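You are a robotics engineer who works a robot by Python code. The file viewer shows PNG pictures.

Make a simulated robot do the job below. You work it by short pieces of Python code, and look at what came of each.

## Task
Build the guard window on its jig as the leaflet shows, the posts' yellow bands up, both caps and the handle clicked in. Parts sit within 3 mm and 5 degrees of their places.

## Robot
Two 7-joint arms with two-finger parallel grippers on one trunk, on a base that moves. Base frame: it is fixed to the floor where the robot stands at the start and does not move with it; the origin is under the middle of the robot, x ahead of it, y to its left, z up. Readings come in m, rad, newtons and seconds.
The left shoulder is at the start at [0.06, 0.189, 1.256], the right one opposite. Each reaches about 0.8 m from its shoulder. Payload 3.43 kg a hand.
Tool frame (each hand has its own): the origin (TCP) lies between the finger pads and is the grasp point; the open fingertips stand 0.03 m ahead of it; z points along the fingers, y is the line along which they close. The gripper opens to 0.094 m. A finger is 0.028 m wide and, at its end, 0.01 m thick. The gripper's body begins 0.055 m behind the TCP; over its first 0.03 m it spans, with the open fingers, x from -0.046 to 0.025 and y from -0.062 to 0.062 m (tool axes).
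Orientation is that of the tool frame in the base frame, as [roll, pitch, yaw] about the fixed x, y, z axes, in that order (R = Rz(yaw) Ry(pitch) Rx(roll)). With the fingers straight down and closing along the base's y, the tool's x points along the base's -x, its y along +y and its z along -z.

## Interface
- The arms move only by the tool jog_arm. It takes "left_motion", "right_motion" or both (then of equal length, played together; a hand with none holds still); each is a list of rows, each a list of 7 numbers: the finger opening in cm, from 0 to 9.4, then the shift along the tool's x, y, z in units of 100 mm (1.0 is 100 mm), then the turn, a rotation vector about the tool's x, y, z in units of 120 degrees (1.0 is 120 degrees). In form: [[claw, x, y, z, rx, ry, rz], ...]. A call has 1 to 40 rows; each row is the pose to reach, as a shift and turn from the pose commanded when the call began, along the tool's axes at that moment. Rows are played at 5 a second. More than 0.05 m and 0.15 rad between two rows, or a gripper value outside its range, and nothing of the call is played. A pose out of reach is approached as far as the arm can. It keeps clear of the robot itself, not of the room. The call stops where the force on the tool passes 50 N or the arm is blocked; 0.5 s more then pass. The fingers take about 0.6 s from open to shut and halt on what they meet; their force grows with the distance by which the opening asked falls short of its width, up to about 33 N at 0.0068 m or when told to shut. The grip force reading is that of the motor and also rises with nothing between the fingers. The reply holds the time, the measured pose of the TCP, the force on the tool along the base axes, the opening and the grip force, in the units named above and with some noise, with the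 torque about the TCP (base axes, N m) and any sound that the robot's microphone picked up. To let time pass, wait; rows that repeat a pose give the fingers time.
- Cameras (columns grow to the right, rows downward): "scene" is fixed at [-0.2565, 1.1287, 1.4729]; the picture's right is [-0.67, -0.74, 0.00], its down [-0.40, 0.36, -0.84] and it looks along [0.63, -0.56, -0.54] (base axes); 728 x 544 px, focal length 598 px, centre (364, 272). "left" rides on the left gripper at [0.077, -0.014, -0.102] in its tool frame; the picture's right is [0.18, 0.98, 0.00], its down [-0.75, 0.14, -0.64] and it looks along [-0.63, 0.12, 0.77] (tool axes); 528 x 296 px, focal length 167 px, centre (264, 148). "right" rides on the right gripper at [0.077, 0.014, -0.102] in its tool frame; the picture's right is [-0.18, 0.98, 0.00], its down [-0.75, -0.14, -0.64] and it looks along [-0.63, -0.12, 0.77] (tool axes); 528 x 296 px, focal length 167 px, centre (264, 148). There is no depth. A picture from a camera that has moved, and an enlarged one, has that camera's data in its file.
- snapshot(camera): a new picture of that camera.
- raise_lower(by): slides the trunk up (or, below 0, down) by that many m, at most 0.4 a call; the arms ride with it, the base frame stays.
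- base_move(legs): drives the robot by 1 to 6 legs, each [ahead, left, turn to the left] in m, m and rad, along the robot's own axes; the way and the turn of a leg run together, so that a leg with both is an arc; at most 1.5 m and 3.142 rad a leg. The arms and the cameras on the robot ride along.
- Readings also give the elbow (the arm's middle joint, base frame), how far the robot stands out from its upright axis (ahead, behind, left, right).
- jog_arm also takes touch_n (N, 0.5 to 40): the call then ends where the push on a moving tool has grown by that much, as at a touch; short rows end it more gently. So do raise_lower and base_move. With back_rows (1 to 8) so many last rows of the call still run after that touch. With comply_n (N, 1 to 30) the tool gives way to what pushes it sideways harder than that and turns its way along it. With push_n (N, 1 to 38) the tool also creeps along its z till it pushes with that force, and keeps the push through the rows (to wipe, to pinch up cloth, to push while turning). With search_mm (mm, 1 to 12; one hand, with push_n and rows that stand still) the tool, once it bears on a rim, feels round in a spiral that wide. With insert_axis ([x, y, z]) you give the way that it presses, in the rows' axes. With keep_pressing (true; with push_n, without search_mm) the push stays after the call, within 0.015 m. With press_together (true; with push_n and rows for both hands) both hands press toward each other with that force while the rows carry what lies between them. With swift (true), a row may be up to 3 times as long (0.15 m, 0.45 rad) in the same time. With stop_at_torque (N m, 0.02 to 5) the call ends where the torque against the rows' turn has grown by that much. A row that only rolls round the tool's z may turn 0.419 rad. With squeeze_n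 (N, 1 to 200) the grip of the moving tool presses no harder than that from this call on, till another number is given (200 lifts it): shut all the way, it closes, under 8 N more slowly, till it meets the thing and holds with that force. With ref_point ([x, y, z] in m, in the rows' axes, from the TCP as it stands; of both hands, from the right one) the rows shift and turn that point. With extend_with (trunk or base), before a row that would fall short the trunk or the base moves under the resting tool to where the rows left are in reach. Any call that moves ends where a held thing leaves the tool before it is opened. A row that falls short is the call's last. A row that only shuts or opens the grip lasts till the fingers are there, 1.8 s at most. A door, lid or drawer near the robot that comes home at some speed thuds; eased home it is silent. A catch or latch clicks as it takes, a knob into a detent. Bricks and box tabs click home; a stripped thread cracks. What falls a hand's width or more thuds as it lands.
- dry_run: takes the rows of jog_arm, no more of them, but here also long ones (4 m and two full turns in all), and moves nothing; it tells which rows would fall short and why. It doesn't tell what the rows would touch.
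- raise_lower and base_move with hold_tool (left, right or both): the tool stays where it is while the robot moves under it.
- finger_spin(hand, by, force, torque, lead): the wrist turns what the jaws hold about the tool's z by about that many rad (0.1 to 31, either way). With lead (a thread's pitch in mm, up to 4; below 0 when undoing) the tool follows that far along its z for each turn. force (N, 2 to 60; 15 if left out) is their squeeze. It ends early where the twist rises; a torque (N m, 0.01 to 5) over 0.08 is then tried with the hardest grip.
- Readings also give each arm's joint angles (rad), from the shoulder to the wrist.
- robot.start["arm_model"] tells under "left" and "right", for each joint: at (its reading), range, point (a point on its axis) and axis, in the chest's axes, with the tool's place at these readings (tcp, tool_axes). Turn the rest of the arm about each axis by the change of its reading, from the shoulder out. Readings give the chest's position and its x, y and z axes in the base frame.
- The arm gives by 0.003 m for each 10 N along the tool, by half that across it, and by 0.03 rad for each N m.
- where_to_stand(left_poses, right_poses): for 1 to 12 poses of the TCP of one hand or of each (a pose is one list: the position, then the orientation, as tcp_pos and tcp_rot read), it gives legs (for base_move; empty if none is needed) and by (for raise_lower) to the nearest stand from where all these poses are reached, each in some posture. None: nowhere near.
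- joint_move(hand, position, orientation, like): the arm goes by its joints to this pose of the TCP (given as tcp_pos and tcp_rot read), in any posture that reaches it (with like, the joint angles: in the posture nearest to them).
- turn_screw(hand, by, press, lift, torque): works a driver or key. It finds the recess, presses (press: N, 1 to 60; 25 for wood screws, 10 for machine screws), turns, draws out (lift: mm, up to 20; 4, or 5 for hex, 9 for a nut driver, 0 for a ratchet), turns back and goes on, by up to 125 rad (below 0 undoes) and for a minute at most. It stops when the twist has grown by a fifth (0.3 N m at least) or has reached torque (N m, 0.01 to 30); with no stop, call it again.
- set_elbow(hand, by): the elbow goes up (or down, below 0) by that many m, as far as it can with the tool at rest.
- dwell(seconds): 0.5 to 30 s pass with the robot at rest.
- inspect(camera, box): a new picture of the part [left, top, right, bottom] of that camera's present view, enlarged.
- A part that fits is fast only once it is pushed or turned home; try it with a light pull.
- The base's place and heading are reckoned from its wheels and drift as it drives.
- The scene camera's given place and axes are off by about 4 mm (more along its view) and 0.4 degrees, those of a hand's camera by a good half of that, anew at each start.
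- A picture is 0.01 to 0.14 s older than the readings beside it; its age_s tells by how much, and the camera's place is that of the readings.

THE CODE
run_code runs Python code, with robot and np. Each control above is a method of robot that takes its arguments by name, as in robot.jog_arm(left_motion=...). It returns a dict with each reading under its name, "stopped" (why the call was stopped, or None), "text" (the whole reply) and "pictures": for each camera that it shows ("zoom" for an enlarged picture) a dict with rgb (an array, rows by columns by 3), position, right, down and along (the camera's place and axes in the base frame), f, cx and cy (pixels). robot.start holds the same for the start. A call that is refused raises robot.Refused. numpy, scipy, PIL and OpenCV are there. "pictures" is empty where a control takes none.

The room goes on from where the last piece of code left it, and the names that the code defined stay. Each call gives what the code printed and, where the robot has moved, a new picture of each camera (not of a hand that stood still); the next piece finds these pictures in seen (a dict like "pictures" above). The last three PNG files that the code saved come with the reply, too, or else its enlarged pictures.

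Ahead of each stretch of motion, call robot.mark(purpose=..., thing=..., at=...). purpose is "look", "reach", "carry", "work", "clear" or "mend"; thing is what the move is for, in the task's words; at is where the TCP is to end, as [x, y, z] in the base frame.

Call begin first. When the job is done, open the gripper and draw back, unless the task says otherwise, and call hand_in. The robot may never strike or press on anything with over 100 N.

Request:
begin()

```text
The code runs in /workdir/runs/start0.
time_s: 0.0
left_tcp_pos: [0.0677, 0.5471, 1.1409]
left_tcp_rot: [-3.138, 0.002, -3.141]
left_wrist_force: [0.2, -1.4, 0.5]
left_moment: [-0.02, -0.01, 0.0]
left_width: 0.094
left_finger_force: 0.0
left_joint angles: [1.55, 0.339, 0.133, 1.97, 0.0, 0.698, -1.55]
left_elbow: [0.0629, 0.3454, 1.5286]
right_tcp_pos: [0.2814, 0.0499, 1.126]
right_tcp_rot: [-3.139, 0.001, -3.141]
right_wrist_force: [-0.8, -1.1, 0.5]
right_moment: [0.0, -0.02, -0.02]
right_width: 0.0941
right_finger_force: 0.0
right_joint angles: [-0.819, 0.211, 0.293, 2.026, 0.0, 0.611, 0.817]
right_elbow: [0.157, -0.0847, 1.5322]
trunk travel left (down, up): [-0.828, 0.162]
robot x, y, heading: [-0.0014, 0.0004, -0.0]
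stands out: [0.336, 0.23, 0.609, 0.28]
chest position: [0.0002, 0.0015, 1.2549]
chest axes: [[1.0, 0.0, -0.0001], [0.0, 1.0, -0.0016], [0.0001, 0.0016, 1.0]]
at 0 s; pictures: scene, right, left
```

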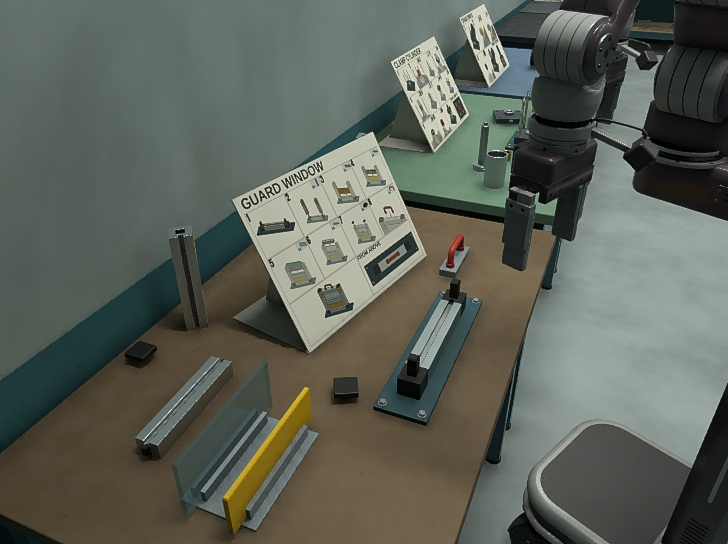

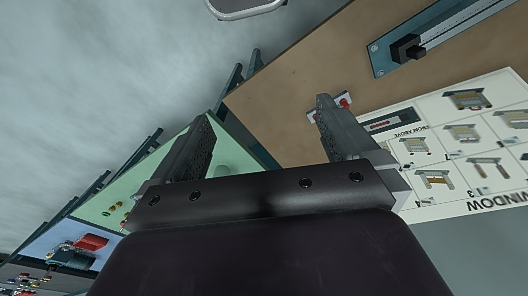

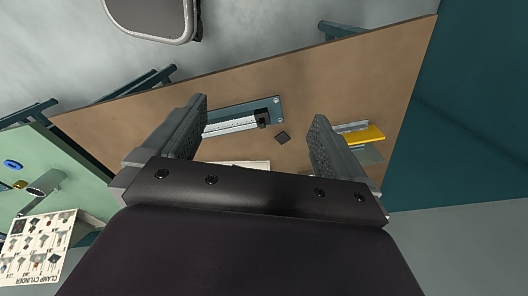

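```python
from PIL import Image
import os
print(robot.start.keys())
def ins(cam, box, name=None):
    r=robot.inspect(camera=cam, box=box)
    p=r['pictures']['zoom']
    if name: Image.fromarray(p['rgb']).save(name)
    return p
p=ins('scene',[225,125,435,355],'a.png'); print(p['rgb'].shape, {k:v for k,v in p.items() if k!='rgb'})
p=ins('scene',[240,170,340,260],'b.png')
p=ins('scene',[320,140,420,230],'c.png')
print(robot.start['arm_model'])
```

```text
dict_keys(['stopped', 'text', 'time_s', 'left_tcp_pos', 'left_tcp_rot', 'left_wrist_force', 'left_moment', 'left_width', 'left_finger_force', 'left_joint angles', 'left_elbow', 'right_tcp_pos', 'right_tcp_rot', 'right_wrist_force', 'right_moment', 'right_width', 'right_finger_force', 'right_joint angles', 'right_elbow', 'trunk travel left (down, up)', 'robot x, y, heading', 'stands out', 'chest position', 'chest axes', 'pictures', 'arm_model'])
(544, 728, 3) {'position': array([-0.2565,  1.1287,  1.4729]), 'right': array([-0.6687, -0.7435,  0.    ]), 'down': array([-0.3979,  0.3579, -0.8448]), 'along': array([ 0.6281, -0.5649, -0.5352]), 'f': 1415.6, 'cx': 444.4, 'cy': 347.7, 'age_s': 0.085}
{'left': {'at': [1.55003, 0.33894, 0.13299, 1.97065, 0.0, 0.69831, -1.55003], 'range': [[-2.25147, 2.25147], [-0.31416, 2.70526], [-0.45379, 1.65806], [0.03491, 2.56563], [-2.86234, 2.86234], [-2.00713, 0.95993], [-3.00197, 3.00197]], 'point': [[0.0599, 0.1869, -0.0993], [0.0598, 0.1868, 0.0007], [0.0609, 0.2393, 0.1505], [0.0631, 0.3421, 0.2763], [0.0648, 0.4244, 0.2325], [0.0672, 0.543, 0.0919], [0.0673, 0.5431, 0.0219]], 'axis': [[-0.0001, -0.0016, 1.0], [-0.9998, 0.0208, -0.0001], [-0.9998, 0.0208, -0.0001], [-0.9998, 0.0208, -0.0001], [-0.0135, -0.6445, 0.7645], [-0.9998, 0.0208, -0.0001], [-0.0001, -0.0022, 1.0]], 'slides': [False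, False, False, False, False, False, False], 'tcp': [0.0673, 0.5434, -0.1131], 'tool_axes': [[-1.0, 0.0001, -0.0001], [0.0001, 1.0, 0.0022], [0.0001, 0.0022, -1.0]]}, 'right': {'at': [-0.81804, 0.21049, 0.29287, 2.02615, 0.0007, 0.61156, 0.81751], 'range': [[-2.25147, 2.25147], [-0.31416, 2.70526], [-0.45379, 1.65806], [0.03491, 2.56563], [-2.86234, 2.86234], [-2.00713, 0.95993], [-3.00197, 3.00197]], 'point': [[0.0599, -0.1907, -0.0999], [0.0598, -0.1909, 0.0001], [0.0825, -0.1669, 0.1554], [0.1556, -0.0891, 0.2779], [0.209, -0.032, 0.227], [0.2813, 0.0454, 0.0766], [0.2813, 0.0455, 0.0066]], 'axis': [[0.0001, 0.0016, -1.0], [-0.7298, 0.6837, 0.001], [-0.7298, 0.6837, 0.001], [-0.7298, 0.6837, 0.001], [0.3929, 0.4206, -0.8178], [-0.7294, 0.6841, 0.0014], [0.0002, 0.0022, -1.0]], 'slides': [False, False, False, False, False, False, False], 'tcp': [0.2813, 0.0458, -0.1284], 'tool_axes': [[-1.0, 0.0, -0.0002], [0.0, 1.0, 0.0022], [0.0002, 0.0022, -1.0]]}}
at 0 s; pictures: a.png, b.png, c.png
```

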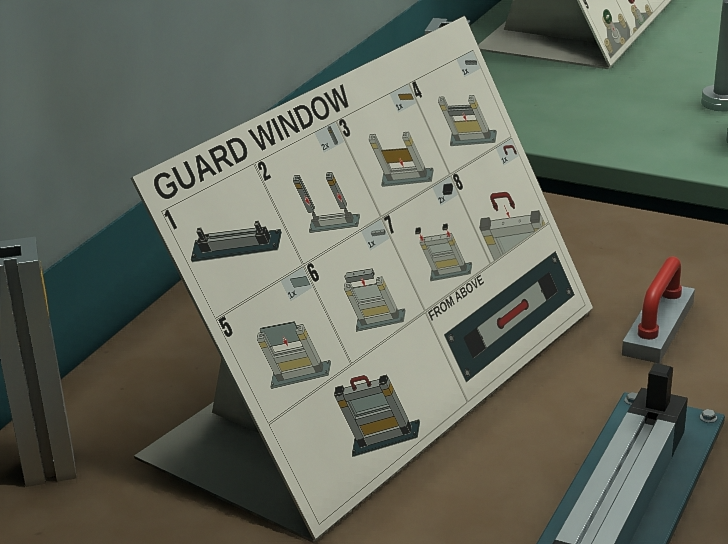

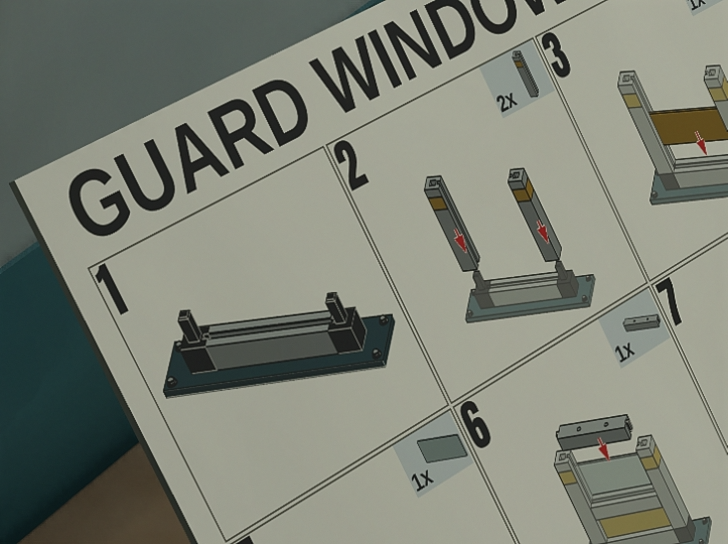

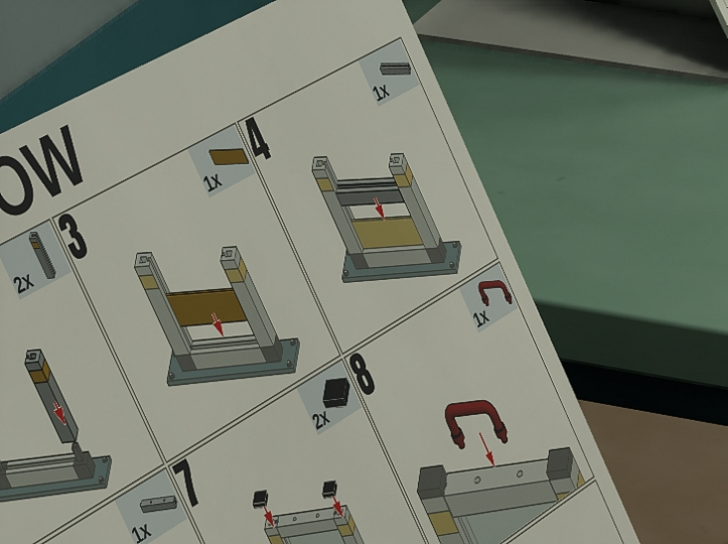

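```python
p=ins('scene',[265,225,365,325],'a.png')
p=ins('scene',[335,195,430,295],'b.png')
p=ins('scene',[305,270,365,330],'c.png')
```

```text
at 0 s; pictures: a.png, b.png, c.png
```

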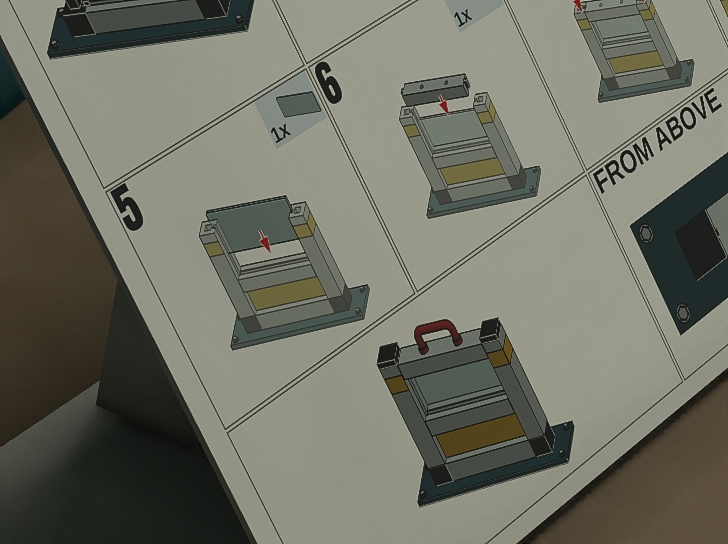

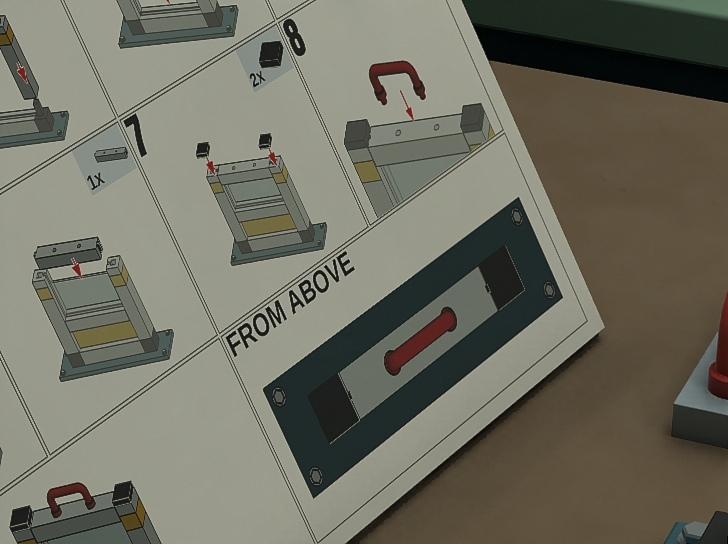

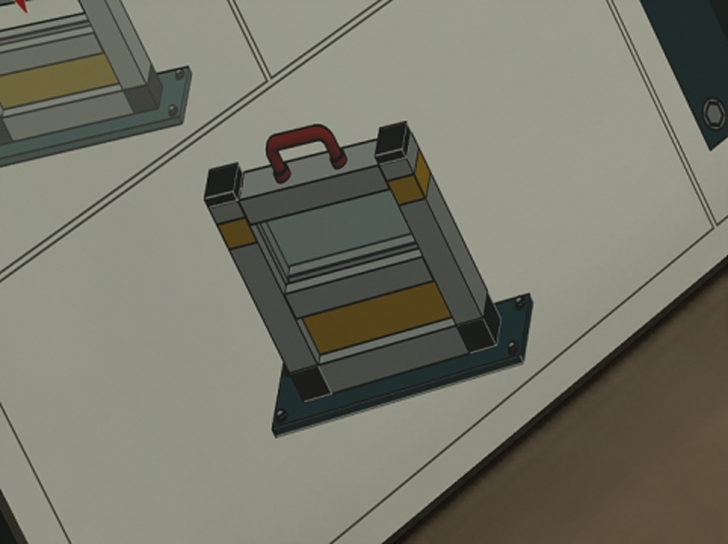

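```python
p=ins('scene',[115,215,275,375],'a.png')
p=ins('scene',[120,340,260,470],'b.png')
p=ins('scene',[160,350,340,544],'c.png')
```

```text
at 0 s; pictures: a.png, b.png, c.png
```

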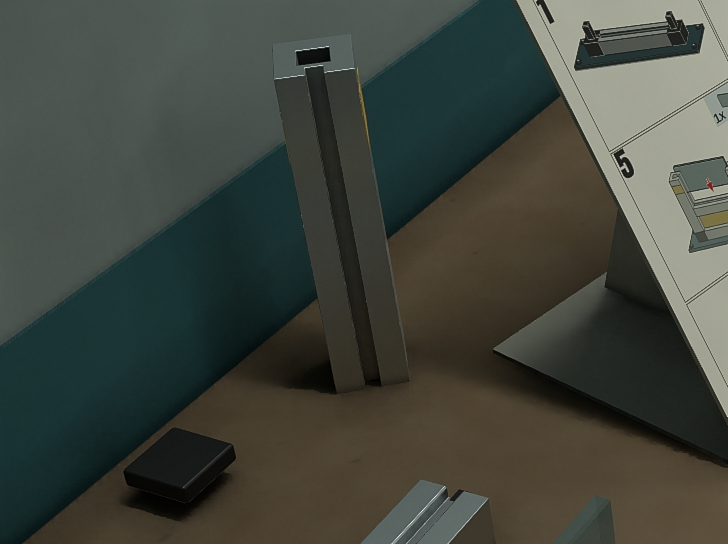

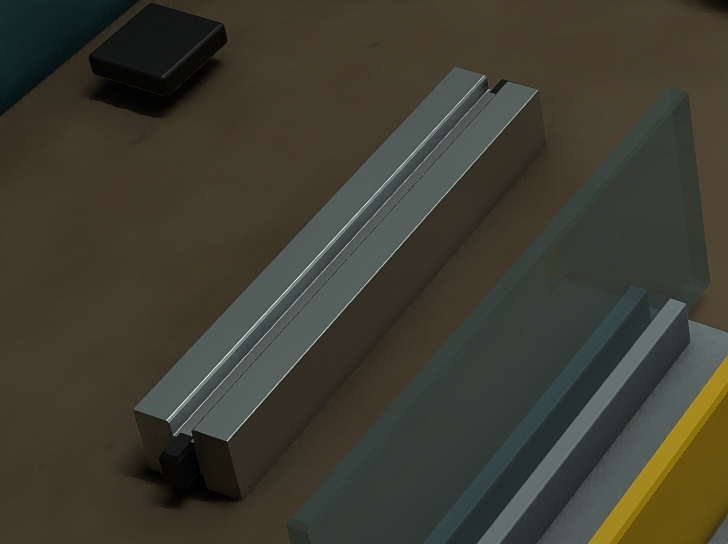

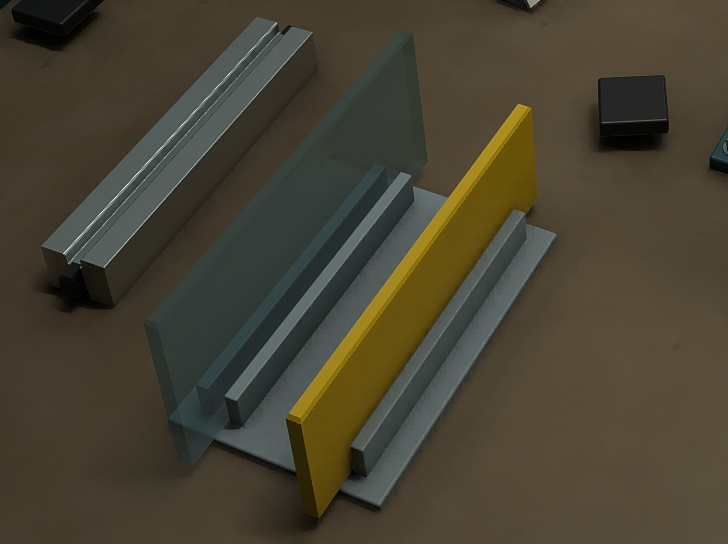

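```python
p=ins('scene',[320,330,450,435],'a.png')
p=ins('scene',[400,225,510,335],'b.png')
p=ins('left',[190,70,410,200],'c.png')
```

```text
at 0 s; pictures: a.png, b.png, c.png
```

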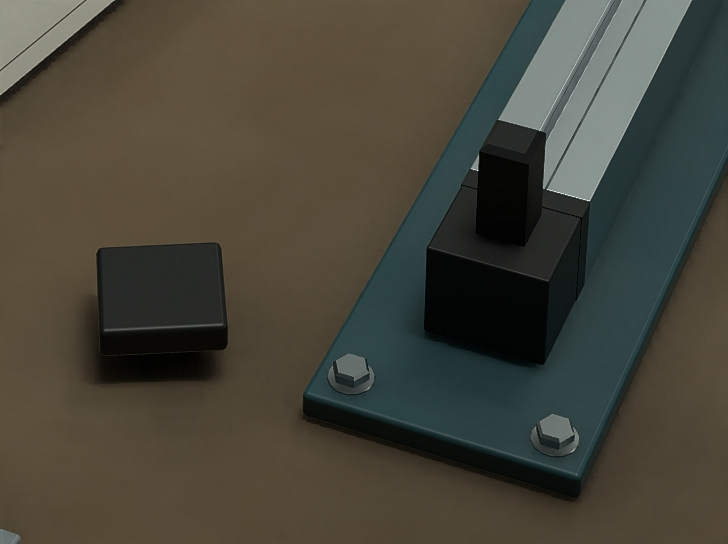

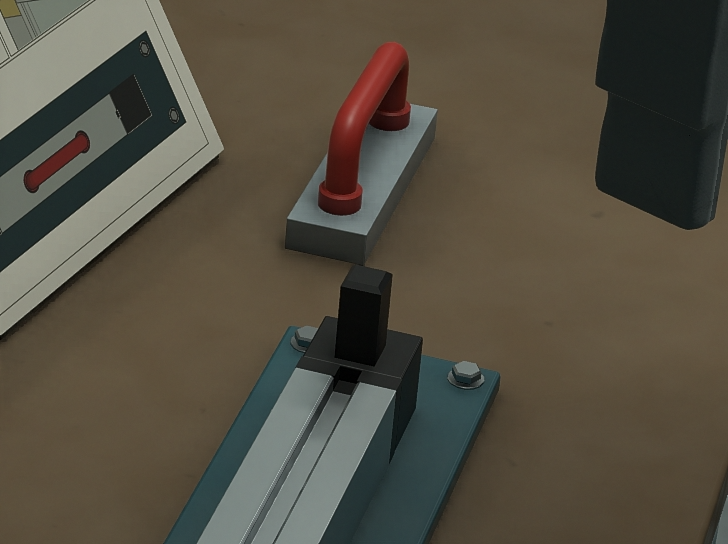

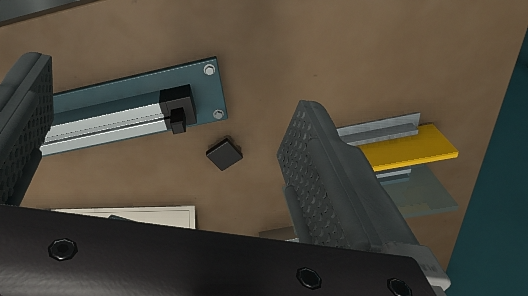

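```python
p=ins('right',[264,0,528,148],'a.png')
p=ins('right',[330,60,528,230],'b.png')
p=ins('scene',[330,110,470,230],'c.png')
for c in ['scene','left','right']:
    print(c,{k:v for k,v in robot.start['pictures'][c].items() if k!='rgb'})
```

```text
scene {'position': array([-0.2565,  1.1287,  1.4729]), 'right': array([-0.6687, -0.7435,  0.    ]), 'down': array([-0.3979,  0.3579, -0.8448]), 'along': array([ 0.6281, -0.5649, -0.5352]), 'f': 598.5, 'cx': 364.0, 'cy': 272.0, 'age_s': 0.085}
left {'position': array([-0.0092,  0.5327,  1.2419]), 'right': array([-1.829e-01,  9.831e-01, -7.000e-04]), 'down': array([0.7541, 0.1408, 0.6415]), 'along': array([ 0.6308,  0.1169, -0.7671]), 'f': 167.3, 'cx': 264.0, 'cy': 148.0, 'age_s': 0.077}
right {'position': array([0.2049, 0.0641, 1.228 ]), 'right': array([ 0.1839,  0.9829, -0.0011]), 'down': array([ 0.7542, -0.1404,  0.6414]), 'along': array([ 0.6303, -0.1188, -0.7672]), 'f': 167.3, 'cx': 264.0, 'cy': 148.0, 'age_s': 0.078}
at 0 s; pictures: a.png, b.png, c.png
```

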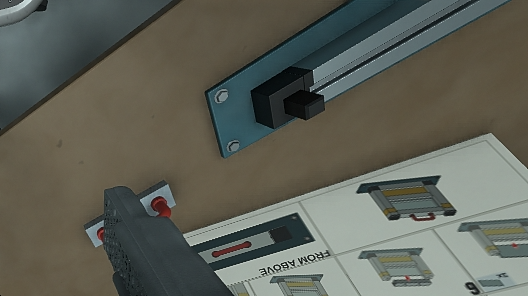

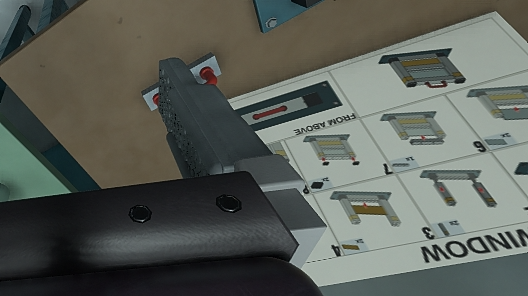

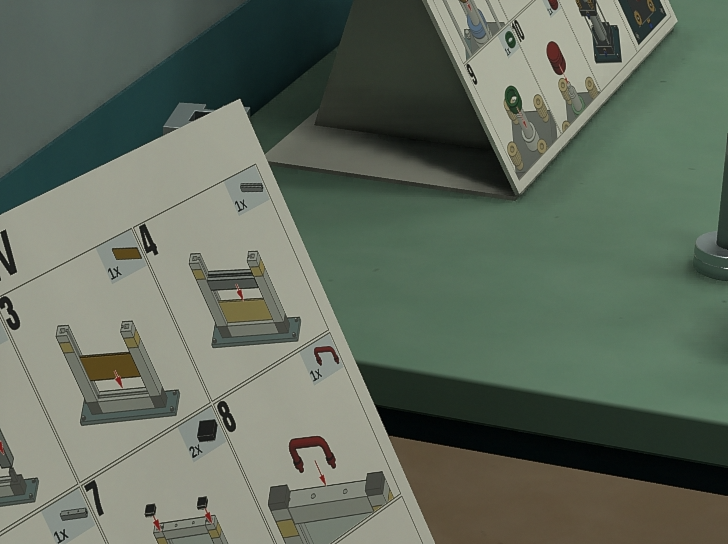

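```python
from scipy.spatial.transform import Rotation as Rot
from scipy.optimize import least_squares
import cv2
np.set_printoptions(precision=4, suppress=True, linewidth=150)
def ray(p,u,v):
    d=np.array(p['along'])+np.array(p['right'])*(u-p['cx'])/p['f']+np.array(p['down'])*(v-p['cy'])/p['f']
    return np.array(p['position']), d/np.linalg.norm(d)
def onz(p,u,v,z):
    o,d=ray(p,u,v); return o+d*(z-o[2])/d[2]
def proj(p,X):
    X=np.atleast_2d(X)-np.array(p['position']); z=X@np.array(p['along'])
    return np.stack([p['cx']+p['f']*(X@np.array(p['right']))/z, p['cy']+p['f']*(X@np.array(p['down']))/z],-1)
def tri(*obs):
    A=np.zeros((3,3));b=np.zeros(3);rs=[]
    for p,u,v in obs:
        o,d=ray(p,u,v);M=np.eye(3)-np.outer(d,d);A+=M;b+=M@o;rs.append((o,M))
    X=np.linalg.solve(A,b)
    return X,[round(float(np.linalg.norm(M@(X-o))),4) for o,M in rs]
Z={}
Z['s_near']=ins('scene',[320,330,450,435])
Z['s_far']=ins('scene',[400,225,510,335])
Z['l0']=ins('left',[245,85,305,150],'a.png')
Z['r0']=ins('right',[355,20,445,90],'b.png')
Z['s_post2']=ins('scene',[335,110,395,160],'c.png')
S0={c:robot.start['pictures'][c] for c in ['scene','left','right']}
```

```text
at 0 s; pictures: a.png, b.png, c.png
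```

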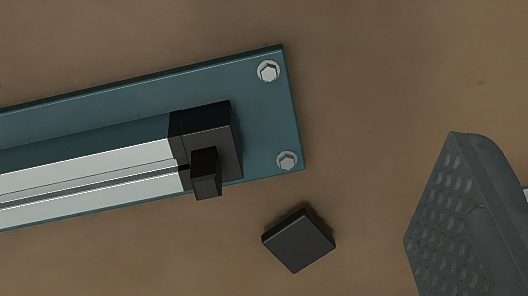

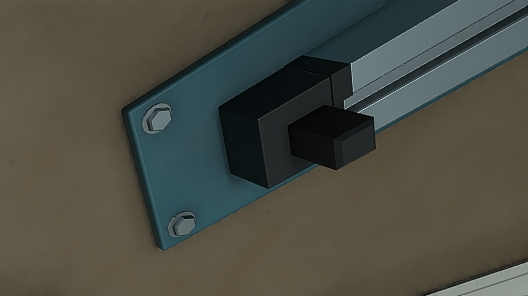

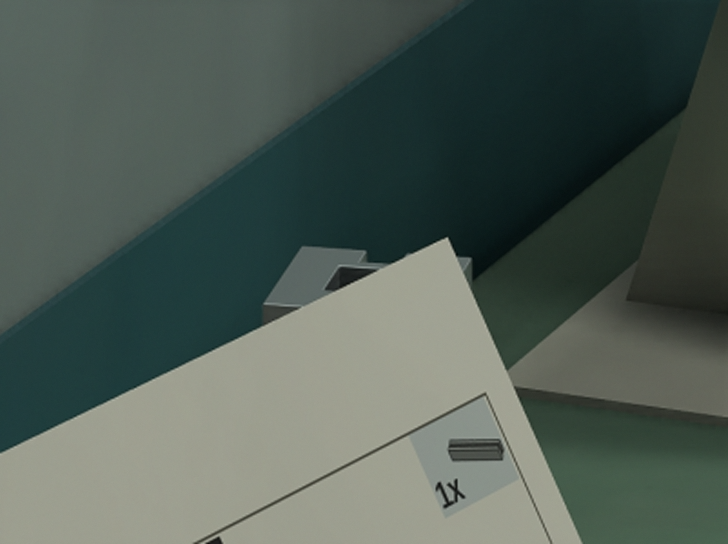

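```python
sn,sf,l0,r0=Z['s_near'],Z['s_far'],Z['l0'],Z['r0']
for n,a,b in [('boltA',(351,366),(287,162)),('boltB',(556,427),(268,73)),('cap',(162,286),(298,245)),('spig',(512,137),(206,187)),('blockcorner',(548,280),(230,123)),('bc2',(427,248),(243,178))]:
    print(n,*tri((sn,*a),(l0,*b)))
for n,a,b in [('boltC',(466,370),(160,119)),('boltD',(307,333),(184,225)),('spig',(367,277),(358,145)),('bc',(422,337),(257,118)),('bc2',(326,316),(268,187))]:
    print(n,*tri((sf,*a),(r0,*b)))
```

```text
boltA [0.2508 0.6327 0.7773] [0.0007, 0.0007]
boltB [0.1892 0.6047 0.778 ] [0.0004, 0.0004]
cap [0.3143 0.6568 0.783 ] [0.0016, 0.0016]
spig [0.241  0.5741 0.8428] [0.0001, 0.0001]
blockcorner [0.2135 0.5842 0.8083] [0.0001, 0.0001]
bc2 [0.251  0.6005 0.807 ] [0.0009, 0.0009]
boltC [0.3235 0.3044 0.7833] [0.0017, 0.0017]
boltD [0.3848 0.3319 0.7827] [0.0018, 0.0018]
spig [0.3337 0.3631 0.8496] [0.0008, 0.0008]
bc [0.3238 0.3362 0.8139] [0.0015, 0.0015]
bc2 [0.3596 0.3527 0.8135] [0.0013, 0.0013]
at 0 s; pictures: none, as the robot has not moved
```

```python
s=S0['scene']
zt=0.762
for n,uv,z in [('edge1',(458,543),zt),('edge2',(554,235),zt),('back1',(0,455),zt),('back2',(253,245),zt),('post1 foot',(196,328),zt),('cap1',(141,351),0.782),('cap2',(345,386),0.782),
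  ('rail a',(148,440),0.80),('rail b',(221,361),0.80),('yel a',(234,533),zt),('yel b',(310,422),zt),('pane a',(186,516),zt),('pane b',(271,405),zt),
  ('handle',(454,268),0.775),('handle2',(461,251),0.775),('leaf a',(309,352),zt),('leaf b',(426,257),zt),('leaf back',(234,318),zt),('post2',(365,135),0.96)]:
    print(n,onz(s,*uv,z))
for z in [0.93,0.94,0.95,0.96,0.97]: print(z,onz(s,181,236,z),onz(s,365,135,z))
print('leaf top', tri((s,233,200),(S0['right'],527,190)))
l=S0['left'];r=S0['right']
for uv in [(438,14),(49,118),(388,180)]: print(onz(l,*uv,zt))
for uv in [(223,98),(280,168)]: print(onz(r,*uv,zt))
Image.fromarray(np.array(Image.fromarray(l['rgb']).resize((1056,592),Image.LANCZOS))[::-1,::-1]).save('a.png')
Image.fromarray(np.array(Image.fromarray(r['rgb']).resize((1056,592),Image.LANCZOS))[::-1,::-1]).save('b.png')
```

```text
edge1 [0.0091 0.7262 0.762 ]
edge2 [ 0.3918 -0.0828  0.762 ]
back1 [0.5616 1.1258 0.762 ]
back2 [0.8448 0.4949 0.762 ]
post1 foot [0.6446 0.7552 0.762 ]
cap1 [0.6246 0.8716 0.782 ]
cap2 [0.3127 0.6591 0.782 ]
rail a [0.4037 0.9578 0.8   ]
rail b [0.4855 0.7886 0.8   ]
yel a [0.2154 0.9341 0.762 ]
yel b [0.3038 0.7403 0.762 ]
pane a [0.2808 0.9688 0.762 ]
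pane b [0.3764 0.765  0.762 ]
handle [0.4423 0.2337 0.775 ]
handle2 [0.4802 0.1652 0.775 ]
leaf a [0.4415 0.6365 0.762 ]
leaf b [0.5302 0.2285 0.762 ]
leaf back [0.6234 0.6834 0.762 ]
post2 [0.821  0.1563 0.96  ]
0.93 [0.7035 0.7262 0.93  ] [0.884  0.0994 0.93  ]
0.94 [0.6858 0.7336 0.94  ] [0.863  0.1184 0.94  ]
0.95 [0.6681 0.7411 0.95  ] [0.842  0.1373 0.95  ]
0.96 [0.6504 0.7485 0.96  ] [0.821  0.1563 0.96  ]
0.97 [0.6327 0.7559 0.97  ] [0.7999 0.1752 0.97  ]
leaf top (array([0.6594, 0.6315, 0.9844]), [0.0049, 0.0049])
[-0.0704  0.9171  0.762 ]
[ 0.3887 -0.1054  0.762 ]
[0.4667 1.1819 0.762 ]
[ 0.3798 -0.0903  0.762 ]
[0.7029 0.036  0.762 ]
at 0 s; pictures: a.png, b.png
```

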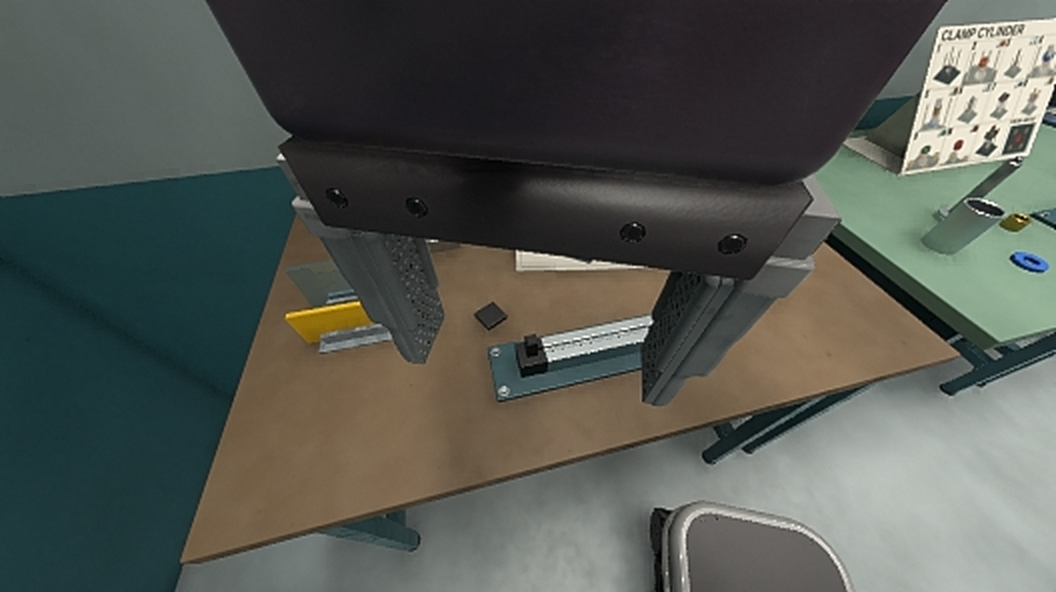

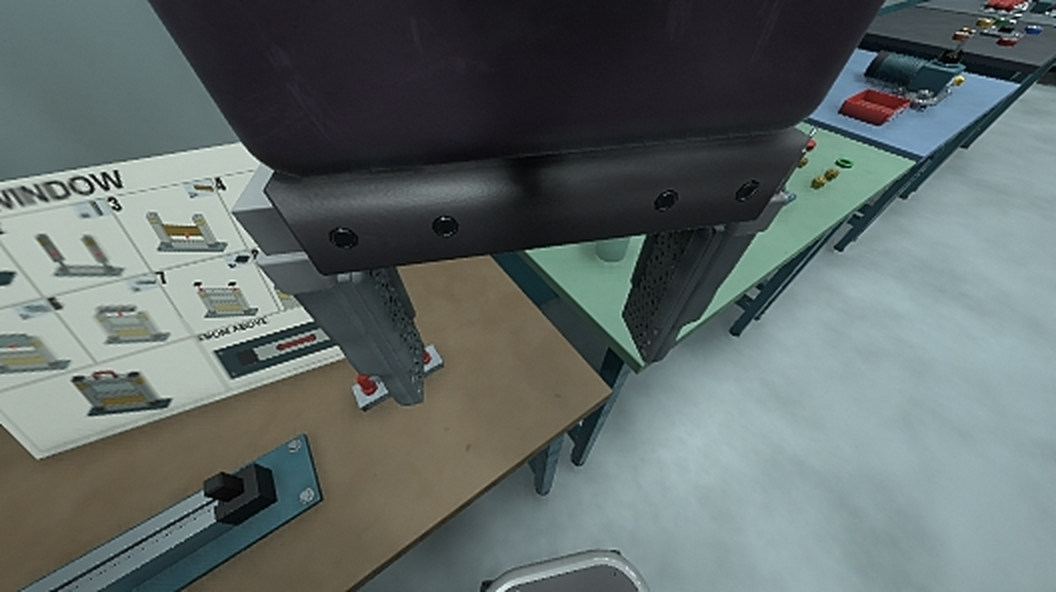

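```python
Z['s_base']=ins('scene',[460,340,728,544],'a.png')
Z['l_base']=ins('left',[0,0,264,148],'b.png')
Z['s_up']=ins('scene',[480,0,728,280],'c.png')
def pose(p,R): return list(map(float,p))+list(map(float,Rot.from_matrix(R).as_euler('xyz')))
def Rdown(yaw,tilt=0):
    # yaw: direction (deg) in which -x of tool points (camera is on the opposite side); tilt: fingers lean forward toward that direction
    R0=np.array([[-1,0,0],[0,1,0],[0,0,-1.]])
    return Rot.from_euler('z',yaw,degrees=True).as_matrix()@Rot.from_euler('y',-tilt,degrees=True).as_matrix()@R0
print(Rdown(0,30))
for n,kw in [('post1',dict(left_poses=[pose([0.65,0.75,0.94],Rdown(24))])),('cap1',dict(left_poses=[pose([0.625,0.87,0.795],Rdown(24))])),
   ('post2',dict(right_poses=[pose([0.82,0.157,0.94],Rdown(24))])),
   ('post1 t',dict(left_poses=[pose([0.65,0.75,0.94],Rdown(24,35))]))]:
    r=robot.where_to_stand(**kw); print(n,r['text'])
```

```text
[[-0.866  0.     0.5  ]
 [ 0.     1.     0.   ]
 [-0.5    0.    -0.866]]
post1 legs: [[0.225, 0.3, 0.0]]
by: 0.0
cap1 legs: [[0.15, 0.45, 0.0]]
by: -0.1
post2 legs: [[0.225, 0.225, 0.0], [0.0, 0.0, 0.524]]
by: 0.0
post1 t legs: [[0.15, 0.225, 0.0]]
by: 0.0
at 0 s; pictures: scene, a.png, b.png, c.png
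```

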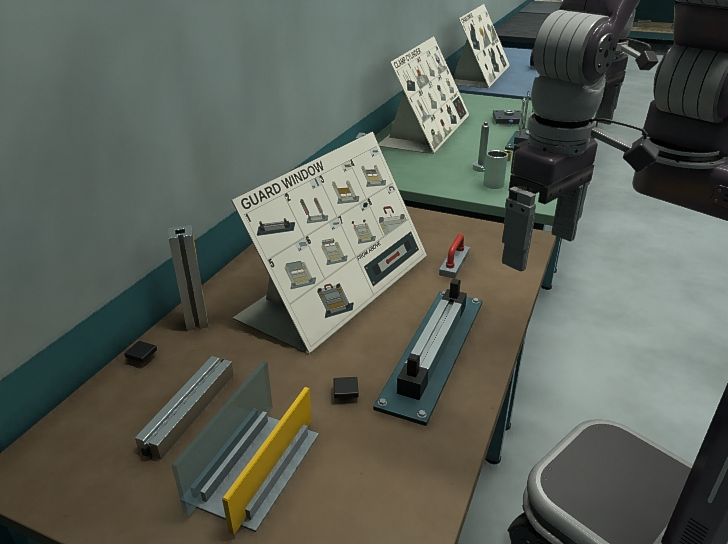

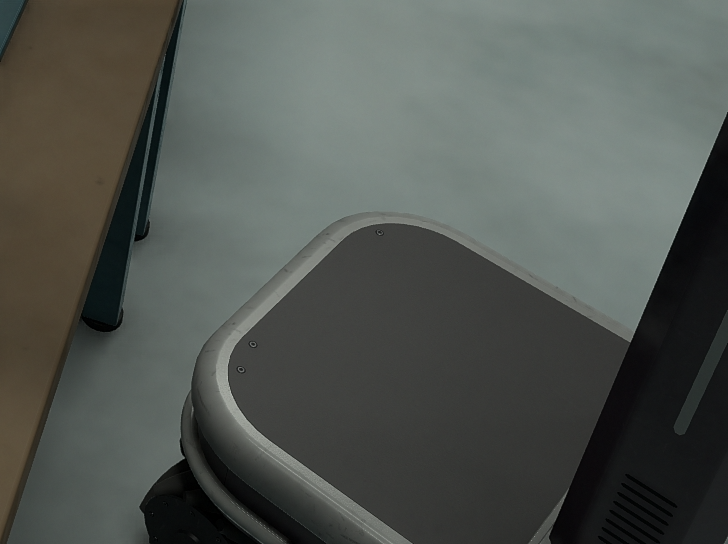

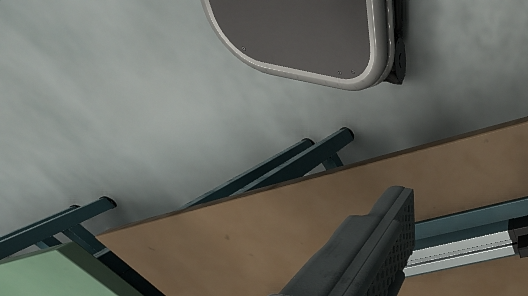

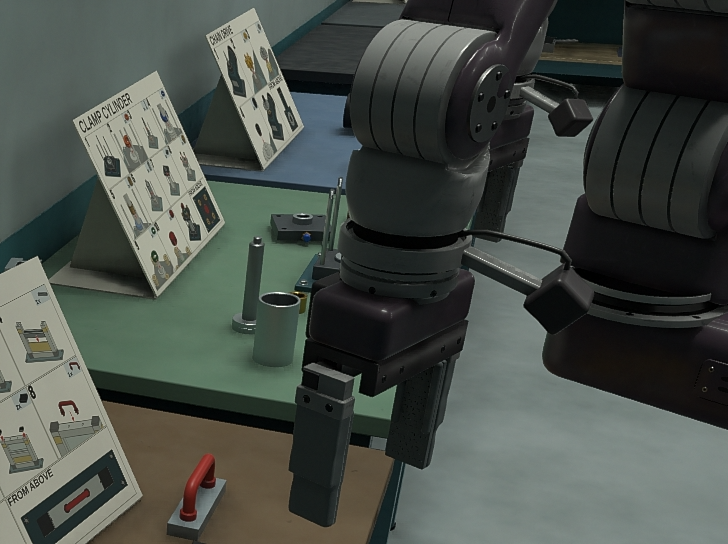

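```python
for uv in [(665,544),(728,382)]:
    o,d=ray(s,*uv)
    print([o+d*(y-o[1])/d[1] for y in (0.05,0.1)])
sb,lb=Z['s_base'],Z['l_base']
print('screw',tri((sb,240,369),(lb,352,72)),tri((sb,380,232),(lb,243,50)))
print('legs',onz(sb,102,322,0.0),onz(lb,346,133,0.0),onz(l,321,26,0))
J=np.array([0.2873,0.4686]); th=np.radians(23.8); nn=np.array([np.cos(th),np.sin(th)]); tt=np.array([-np.sin(th),np.cos(th)])
def nt(p): d=np.array(p)[:2]-J; return np.array([d@nn,d@tt])
def xy(n,t): return J+n*nn+t*tt
print(nt(onz(lb,346,133,0.0)),nt(onz(l,321,26,0)), nt([-0.0704,0.9171]),nt([0.385,-0.095]))
# chest underside
su=Z['s_up']
for uv in [(548,372),(600,392),(720,425)]:
    o,d=ray(su,*uv); print([o+d*(y-o[1])/d[1] for y in (0.22,0.25)])
AM=robot.start['arm_model']
def fk(hand,q,pts=False):
    m=AM[hand];R=np.eye(3);t=np.zeros(3);P=[]
    for i in range(7):
        a=np.array(m['axis'][i]);p=np.array(m['point'][i])
        P.append(R@p+t)
        Ri=Rot.from_rotvec(a/np.linalg.norm(a)*(q[i]-m['at'][i])).as_matrix()
        t=t+R@(p-Ri@p);R=R@Ri
    out=(R@np.array(m['tcp'])+t, R@np.array(m['tool_axes']).T)
    return out+(np.array(P),) if pts else out
print(fk('left',robot.start['left_joint angles'],True))
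for h in ['left','right']:
  for q in [[0,0,0,0,0,0,0],[0,1.57,0,0.035,0,0,0]]: print(h,fk(h,q,True))
```

```text
[array([-0.1023,  0.05  ,  0.1955]), array([-0.1094,  0.1   ,  0.2547])]
[array([-0.0884,  0.05  ,  0.69  ]), array([-0.0962,  0.1   ,  0.7263])]
screw (array([0.1855, 0.1036, 0.2023]), [0.0019, 0.0019]) (array([ 0.1881, -0.1606,  0.1988]), [0.0021, 0.0021])
legs [0.4017 0.0031 0.    ] [ 0.4083 -0.0272  0.    ] [0.0095 0.8838 0.    ]
[-0.0894 -0.5025] [-0.0867  0.492 ] [-0.1463  0.5547] [-0.138  -0.5551]
[array([0.1055, 0.22  , 1.0698]), array([0.0935, 0.25  , 1.0831])]
[array([0.0613, 0.22  , 1.0675]), array([0.0508, 0.25  , 1.0808])]
[array([-0.0289,  0.22  ,  1.0724]), array([-0.0364,  0.25  ,  1.0857])]
(array([ 0.0673,  0.5437, -0.113 ]), array([[-1.    ,  0.0001,  0.0001],
       [ 0.0001,  1.    ,  0.0031],
       [-0.0001,  0.0031, -1.    ]]), array([[ 0.0599,  0.1869, -0.0993],
       [ 0.0598,  0.1868,  0.0007],
       [ 0.0609,  0.2393,  0.1505],
       [ 0.0631,  0.3421,  0.2763],
       [ 0.0648,  0.4244,  0.2325],
       [ 0.0672,  0.5431,  0.092 ],
       [ 0.0673,  0.5433,  0.022 ]]))
left (array([0.0598, 0.1855, 0.7937]), array([[ 1.    , -0.    ,  0.    ],
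       [ 0.    ,  1.    , -0.0015],
       [-0.    ,  0.0015,  1.    ]]), array([[ 0.0599,  0.1869, -0.0993],
       [ 0.0599,  0.1868,  0.0007],
       [ 0.0599,  0.1866,  0.1594],
       [ 0.0945,  0.1862,  0.3182],
       [ 0.0598,  0.1861,  0.4047],
       [ 0.0598,  0.1859,  0.5887],
       [ 0.0598,  0.1857,  0.6587]]))
left (array([ 0.8539,  0.1867, -0.0152]), array([[-0.0342, -0.    ,  0.9994],
       [ 0.0016,  1.    ,  0.0001],
       [-0.9994,  0.0016, -0.0342]]), array([[ 0.0599,  0.1869, -0.0993],
       [ 0.0599,  0.1868,  0.0007],
       [ 0.2187,  0.1868,  0.0009],
       [ 0.3775,  0.1868, -0.0336],
       [ 0.4651,  0.1867, -0.0019],
       [ 0.649 ,  0.1868, -0.0082],
       [ 0.7189,  0.1867, -0.0106]]))
right (array([ 0.0598, -0.1921,  0.7932]), array([[ 1.    ,  0.0001, -0.0001],
       [-0.0001,  1.    , -0.0016],
       [ 0.0001,  0.0016,  1.    ]]), array([[ 0.0599, -0.1907, -0.0999],
       [ 0.0598, -0.1908,  0.0001],
       [ 0.0598, -0.1911,  0.1589],
       [ 0.0944, -0.1914,  0.3176],
       [ 0.0598, -0.1915,  0.4043],
       [ 0.0597, -0.1918,  0.5882],
       [ 0.0598, -0.1919,  0.6582]]))
right (array([ 0.8538, -0.1909, -0.0159]), array([[-0.0341,  0.0001,  0.9994],
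       [ 0.0015,  1.    , -0.    ],
       [-0.9994,  0.0015, -0.0341]]), array([[ 0.0599, -0.1907, -0.0999],
       [ 0.0598, -0.1908,  0.0001],
       [ 0.2186, -0.1908,  0.0002],
       [ 0.3774, -0.1908, -0.0343],
       [ 0.4651, -0.1909, -0.0026],
       [ 0.649 , -0.1908, -0.0089],
       [ 0.7189, -0.1909, -0.0113]]))
at 0 s; pictures: none, as the robot has not moved
```

```python
def show(p,name,g=1.0,sc=1,lines=None,pts=None):
    im=(255*(p['rgb']/255.)**g).astype(np.uint8)
    if sc!=1: im=cv2.resize(im,None,fx=sc,fy=sc,interpolation=cv2.INTER_CUBIC)
    im=np.ascontiguousarray(im)
    if lines is not None:
        for L in lines:
            a,b=L[0],L[1]; col=L[2] if len(L)>2 else (255,0,255)
            if min((np.array([a,b])-p['position'])@p['along'])<0.01: continue
            uv=proj(p,[a,b])*sc-0.5
            if np.abs(uv).max()>2e4: continue
            cv2.line(im,tuple(int(round(x*16)) for x in uv[0]),tuple(int(round(x*16)) for x in uv[1]),col,1,cv2.LINE_AA,4)
    if pts is not None:
        for uv in proj(p,pts)*sc-0.5: cv2.circle(im,tuple(int(round(x*16)) for x in uv),48,(0,255,255),1,cv2.LINE_AA,4)
    Image.fromarray(im).save(name)
def zoom(cam,u,v,k,n=1):
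    W,H=(728,544) if cam=='scene' else (528,296)
    w,h=W/k/2,H/k/2
    u=min(max(u,w),W-w);v=min(max(v,h),H-h)
    box=[int(round(u-w)),int(round(v-h)),int(round(u+w)),int(round(v+h))]
    ps=[ins(cam,box) for i in range(n)]
    p=dict(ps[0]); p['rgb']=np.mean([q['rgb'] for q in ps],0).astype(np.uint8)
    for k_ in ['position','right','down','along']: p[k_]=np.mean([q[k_] for q in ps],0)
    p['cam']=cam
    if cam!='scene':
        p['rgb']=cv2.resize(p['rgb'],None,fx=2,fy=2,interpolation=cv2.INTER_CUBIC);p['f']*=2;p['cx']*=2;p['cy']*=2
    return p
Z['sA']=zoom('scene',408,388,6,3);show(Z['sA'],'a.png',0.55)
Z['sB']=zoom('scene',458,297,10,3);show(Z['sB'],'b.png',0.55)
Z['lA']=zoom('left',268,120,5.5,3);show(Z['lA'],'c.png',0.55)
for k in ['sA','sB','lA']: print({a:v for a,v in Z[k].items() if a!='rgb'})
```

```text
{'position': array([-0.2565,  1.1287,  1.4729]), 'right': array([-0.6687, -0.7435,  0.    ]), 'down': array([-0.3979,  0.3579, -0.8448]), 'along': array([ 0.6281, -0.5649, -0.5352]), 'f': 3571.5, 'cx': 101.4, 'cy': -420.2, 'age_s': 0.085, 'cam': 'scene'}
{'position': array([-0.2565,  1.1287,  1.4729]), 'right': array([-0.6687, -0.7435,  0.    ]), 'down': array([-0.3979,  0.3579, -0.8448]), 'along': array([ 0.6281, -0.5649, -0.5352]), 'f': 6029.5, 'cx': -583.0, 'cy': 20.1, 'age_s': 0.085, 'cam': 'scene'}
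{'position': array([-0.0092,  0.5327,  1.2419]), 'right': array([-0.1829,  0.9831, -0.0007]), 'down': array([0.7541, 0.1408, 0.6415]), 'along': array([ 0.6308,  0.1169, -0.7671]), 'f': 1833.8, 'cx': 484.2, 'cy': 603.0, 'age_s': 0.077, 'cam': 'left'}
at 0 s; pictures: a.png, b.png, c.png
```

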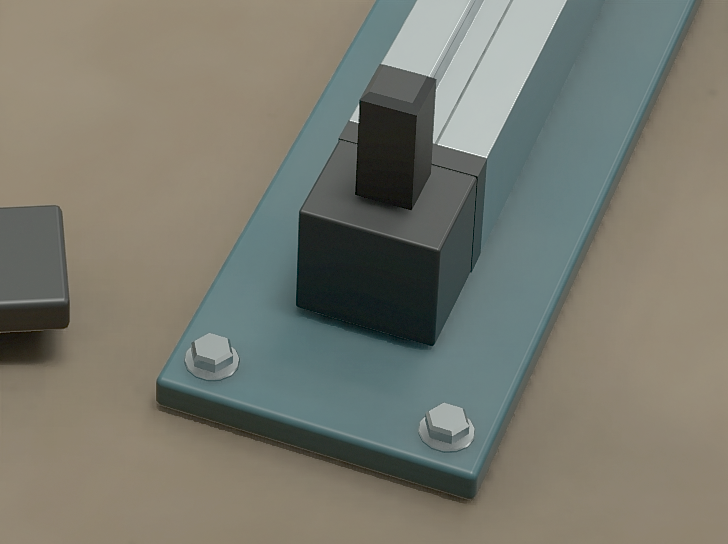

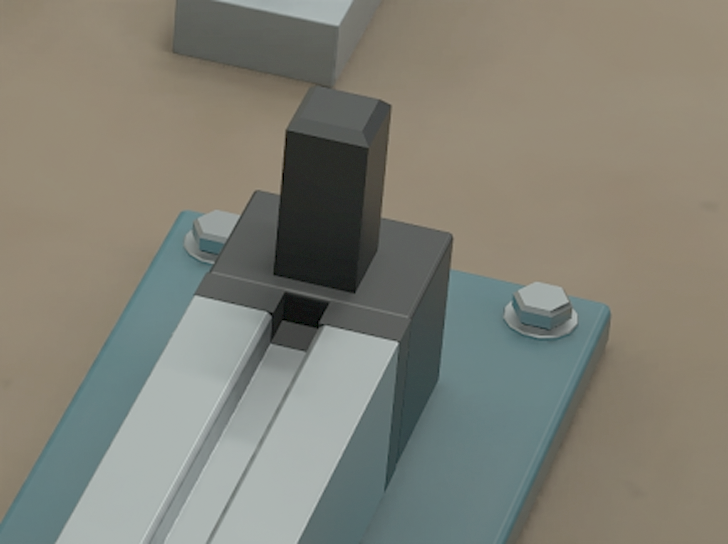

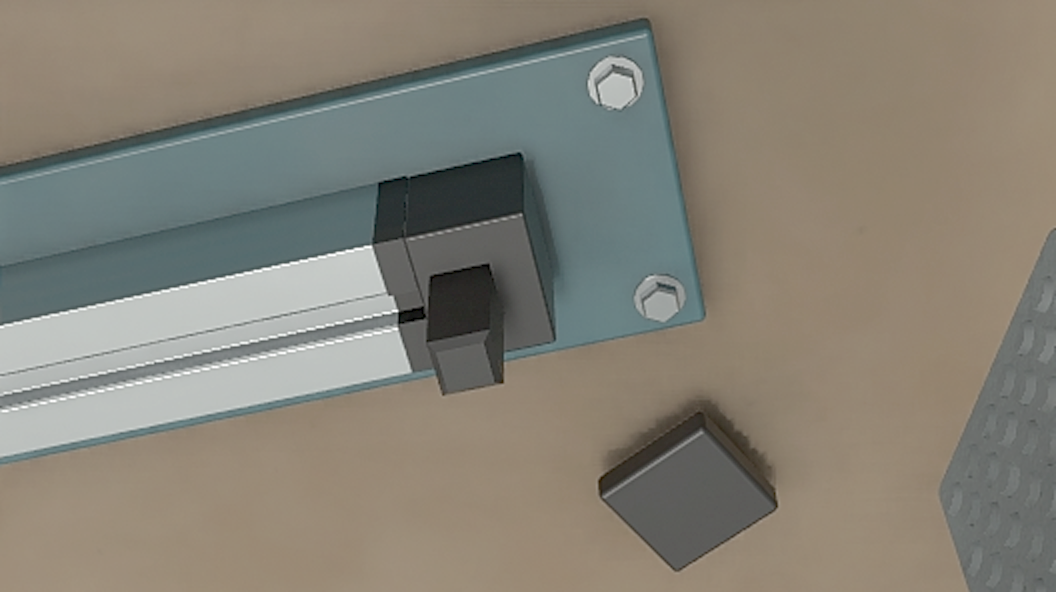

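```python
Z['rB']=zoom('right',400,52,5,3);show(Z['rB'],'a.png',0.55)
Z['sP1t']=zoom('scene',182,240,12,3);show(Z['sP1t'],'b.png',0.7)
Z['sP1b']=zoom('scene',170,343,7,3);show(Z['sP1b'],'c.png',0.55)
```

```text
at 0 s; pictures: a.png, b.png, c.png
```

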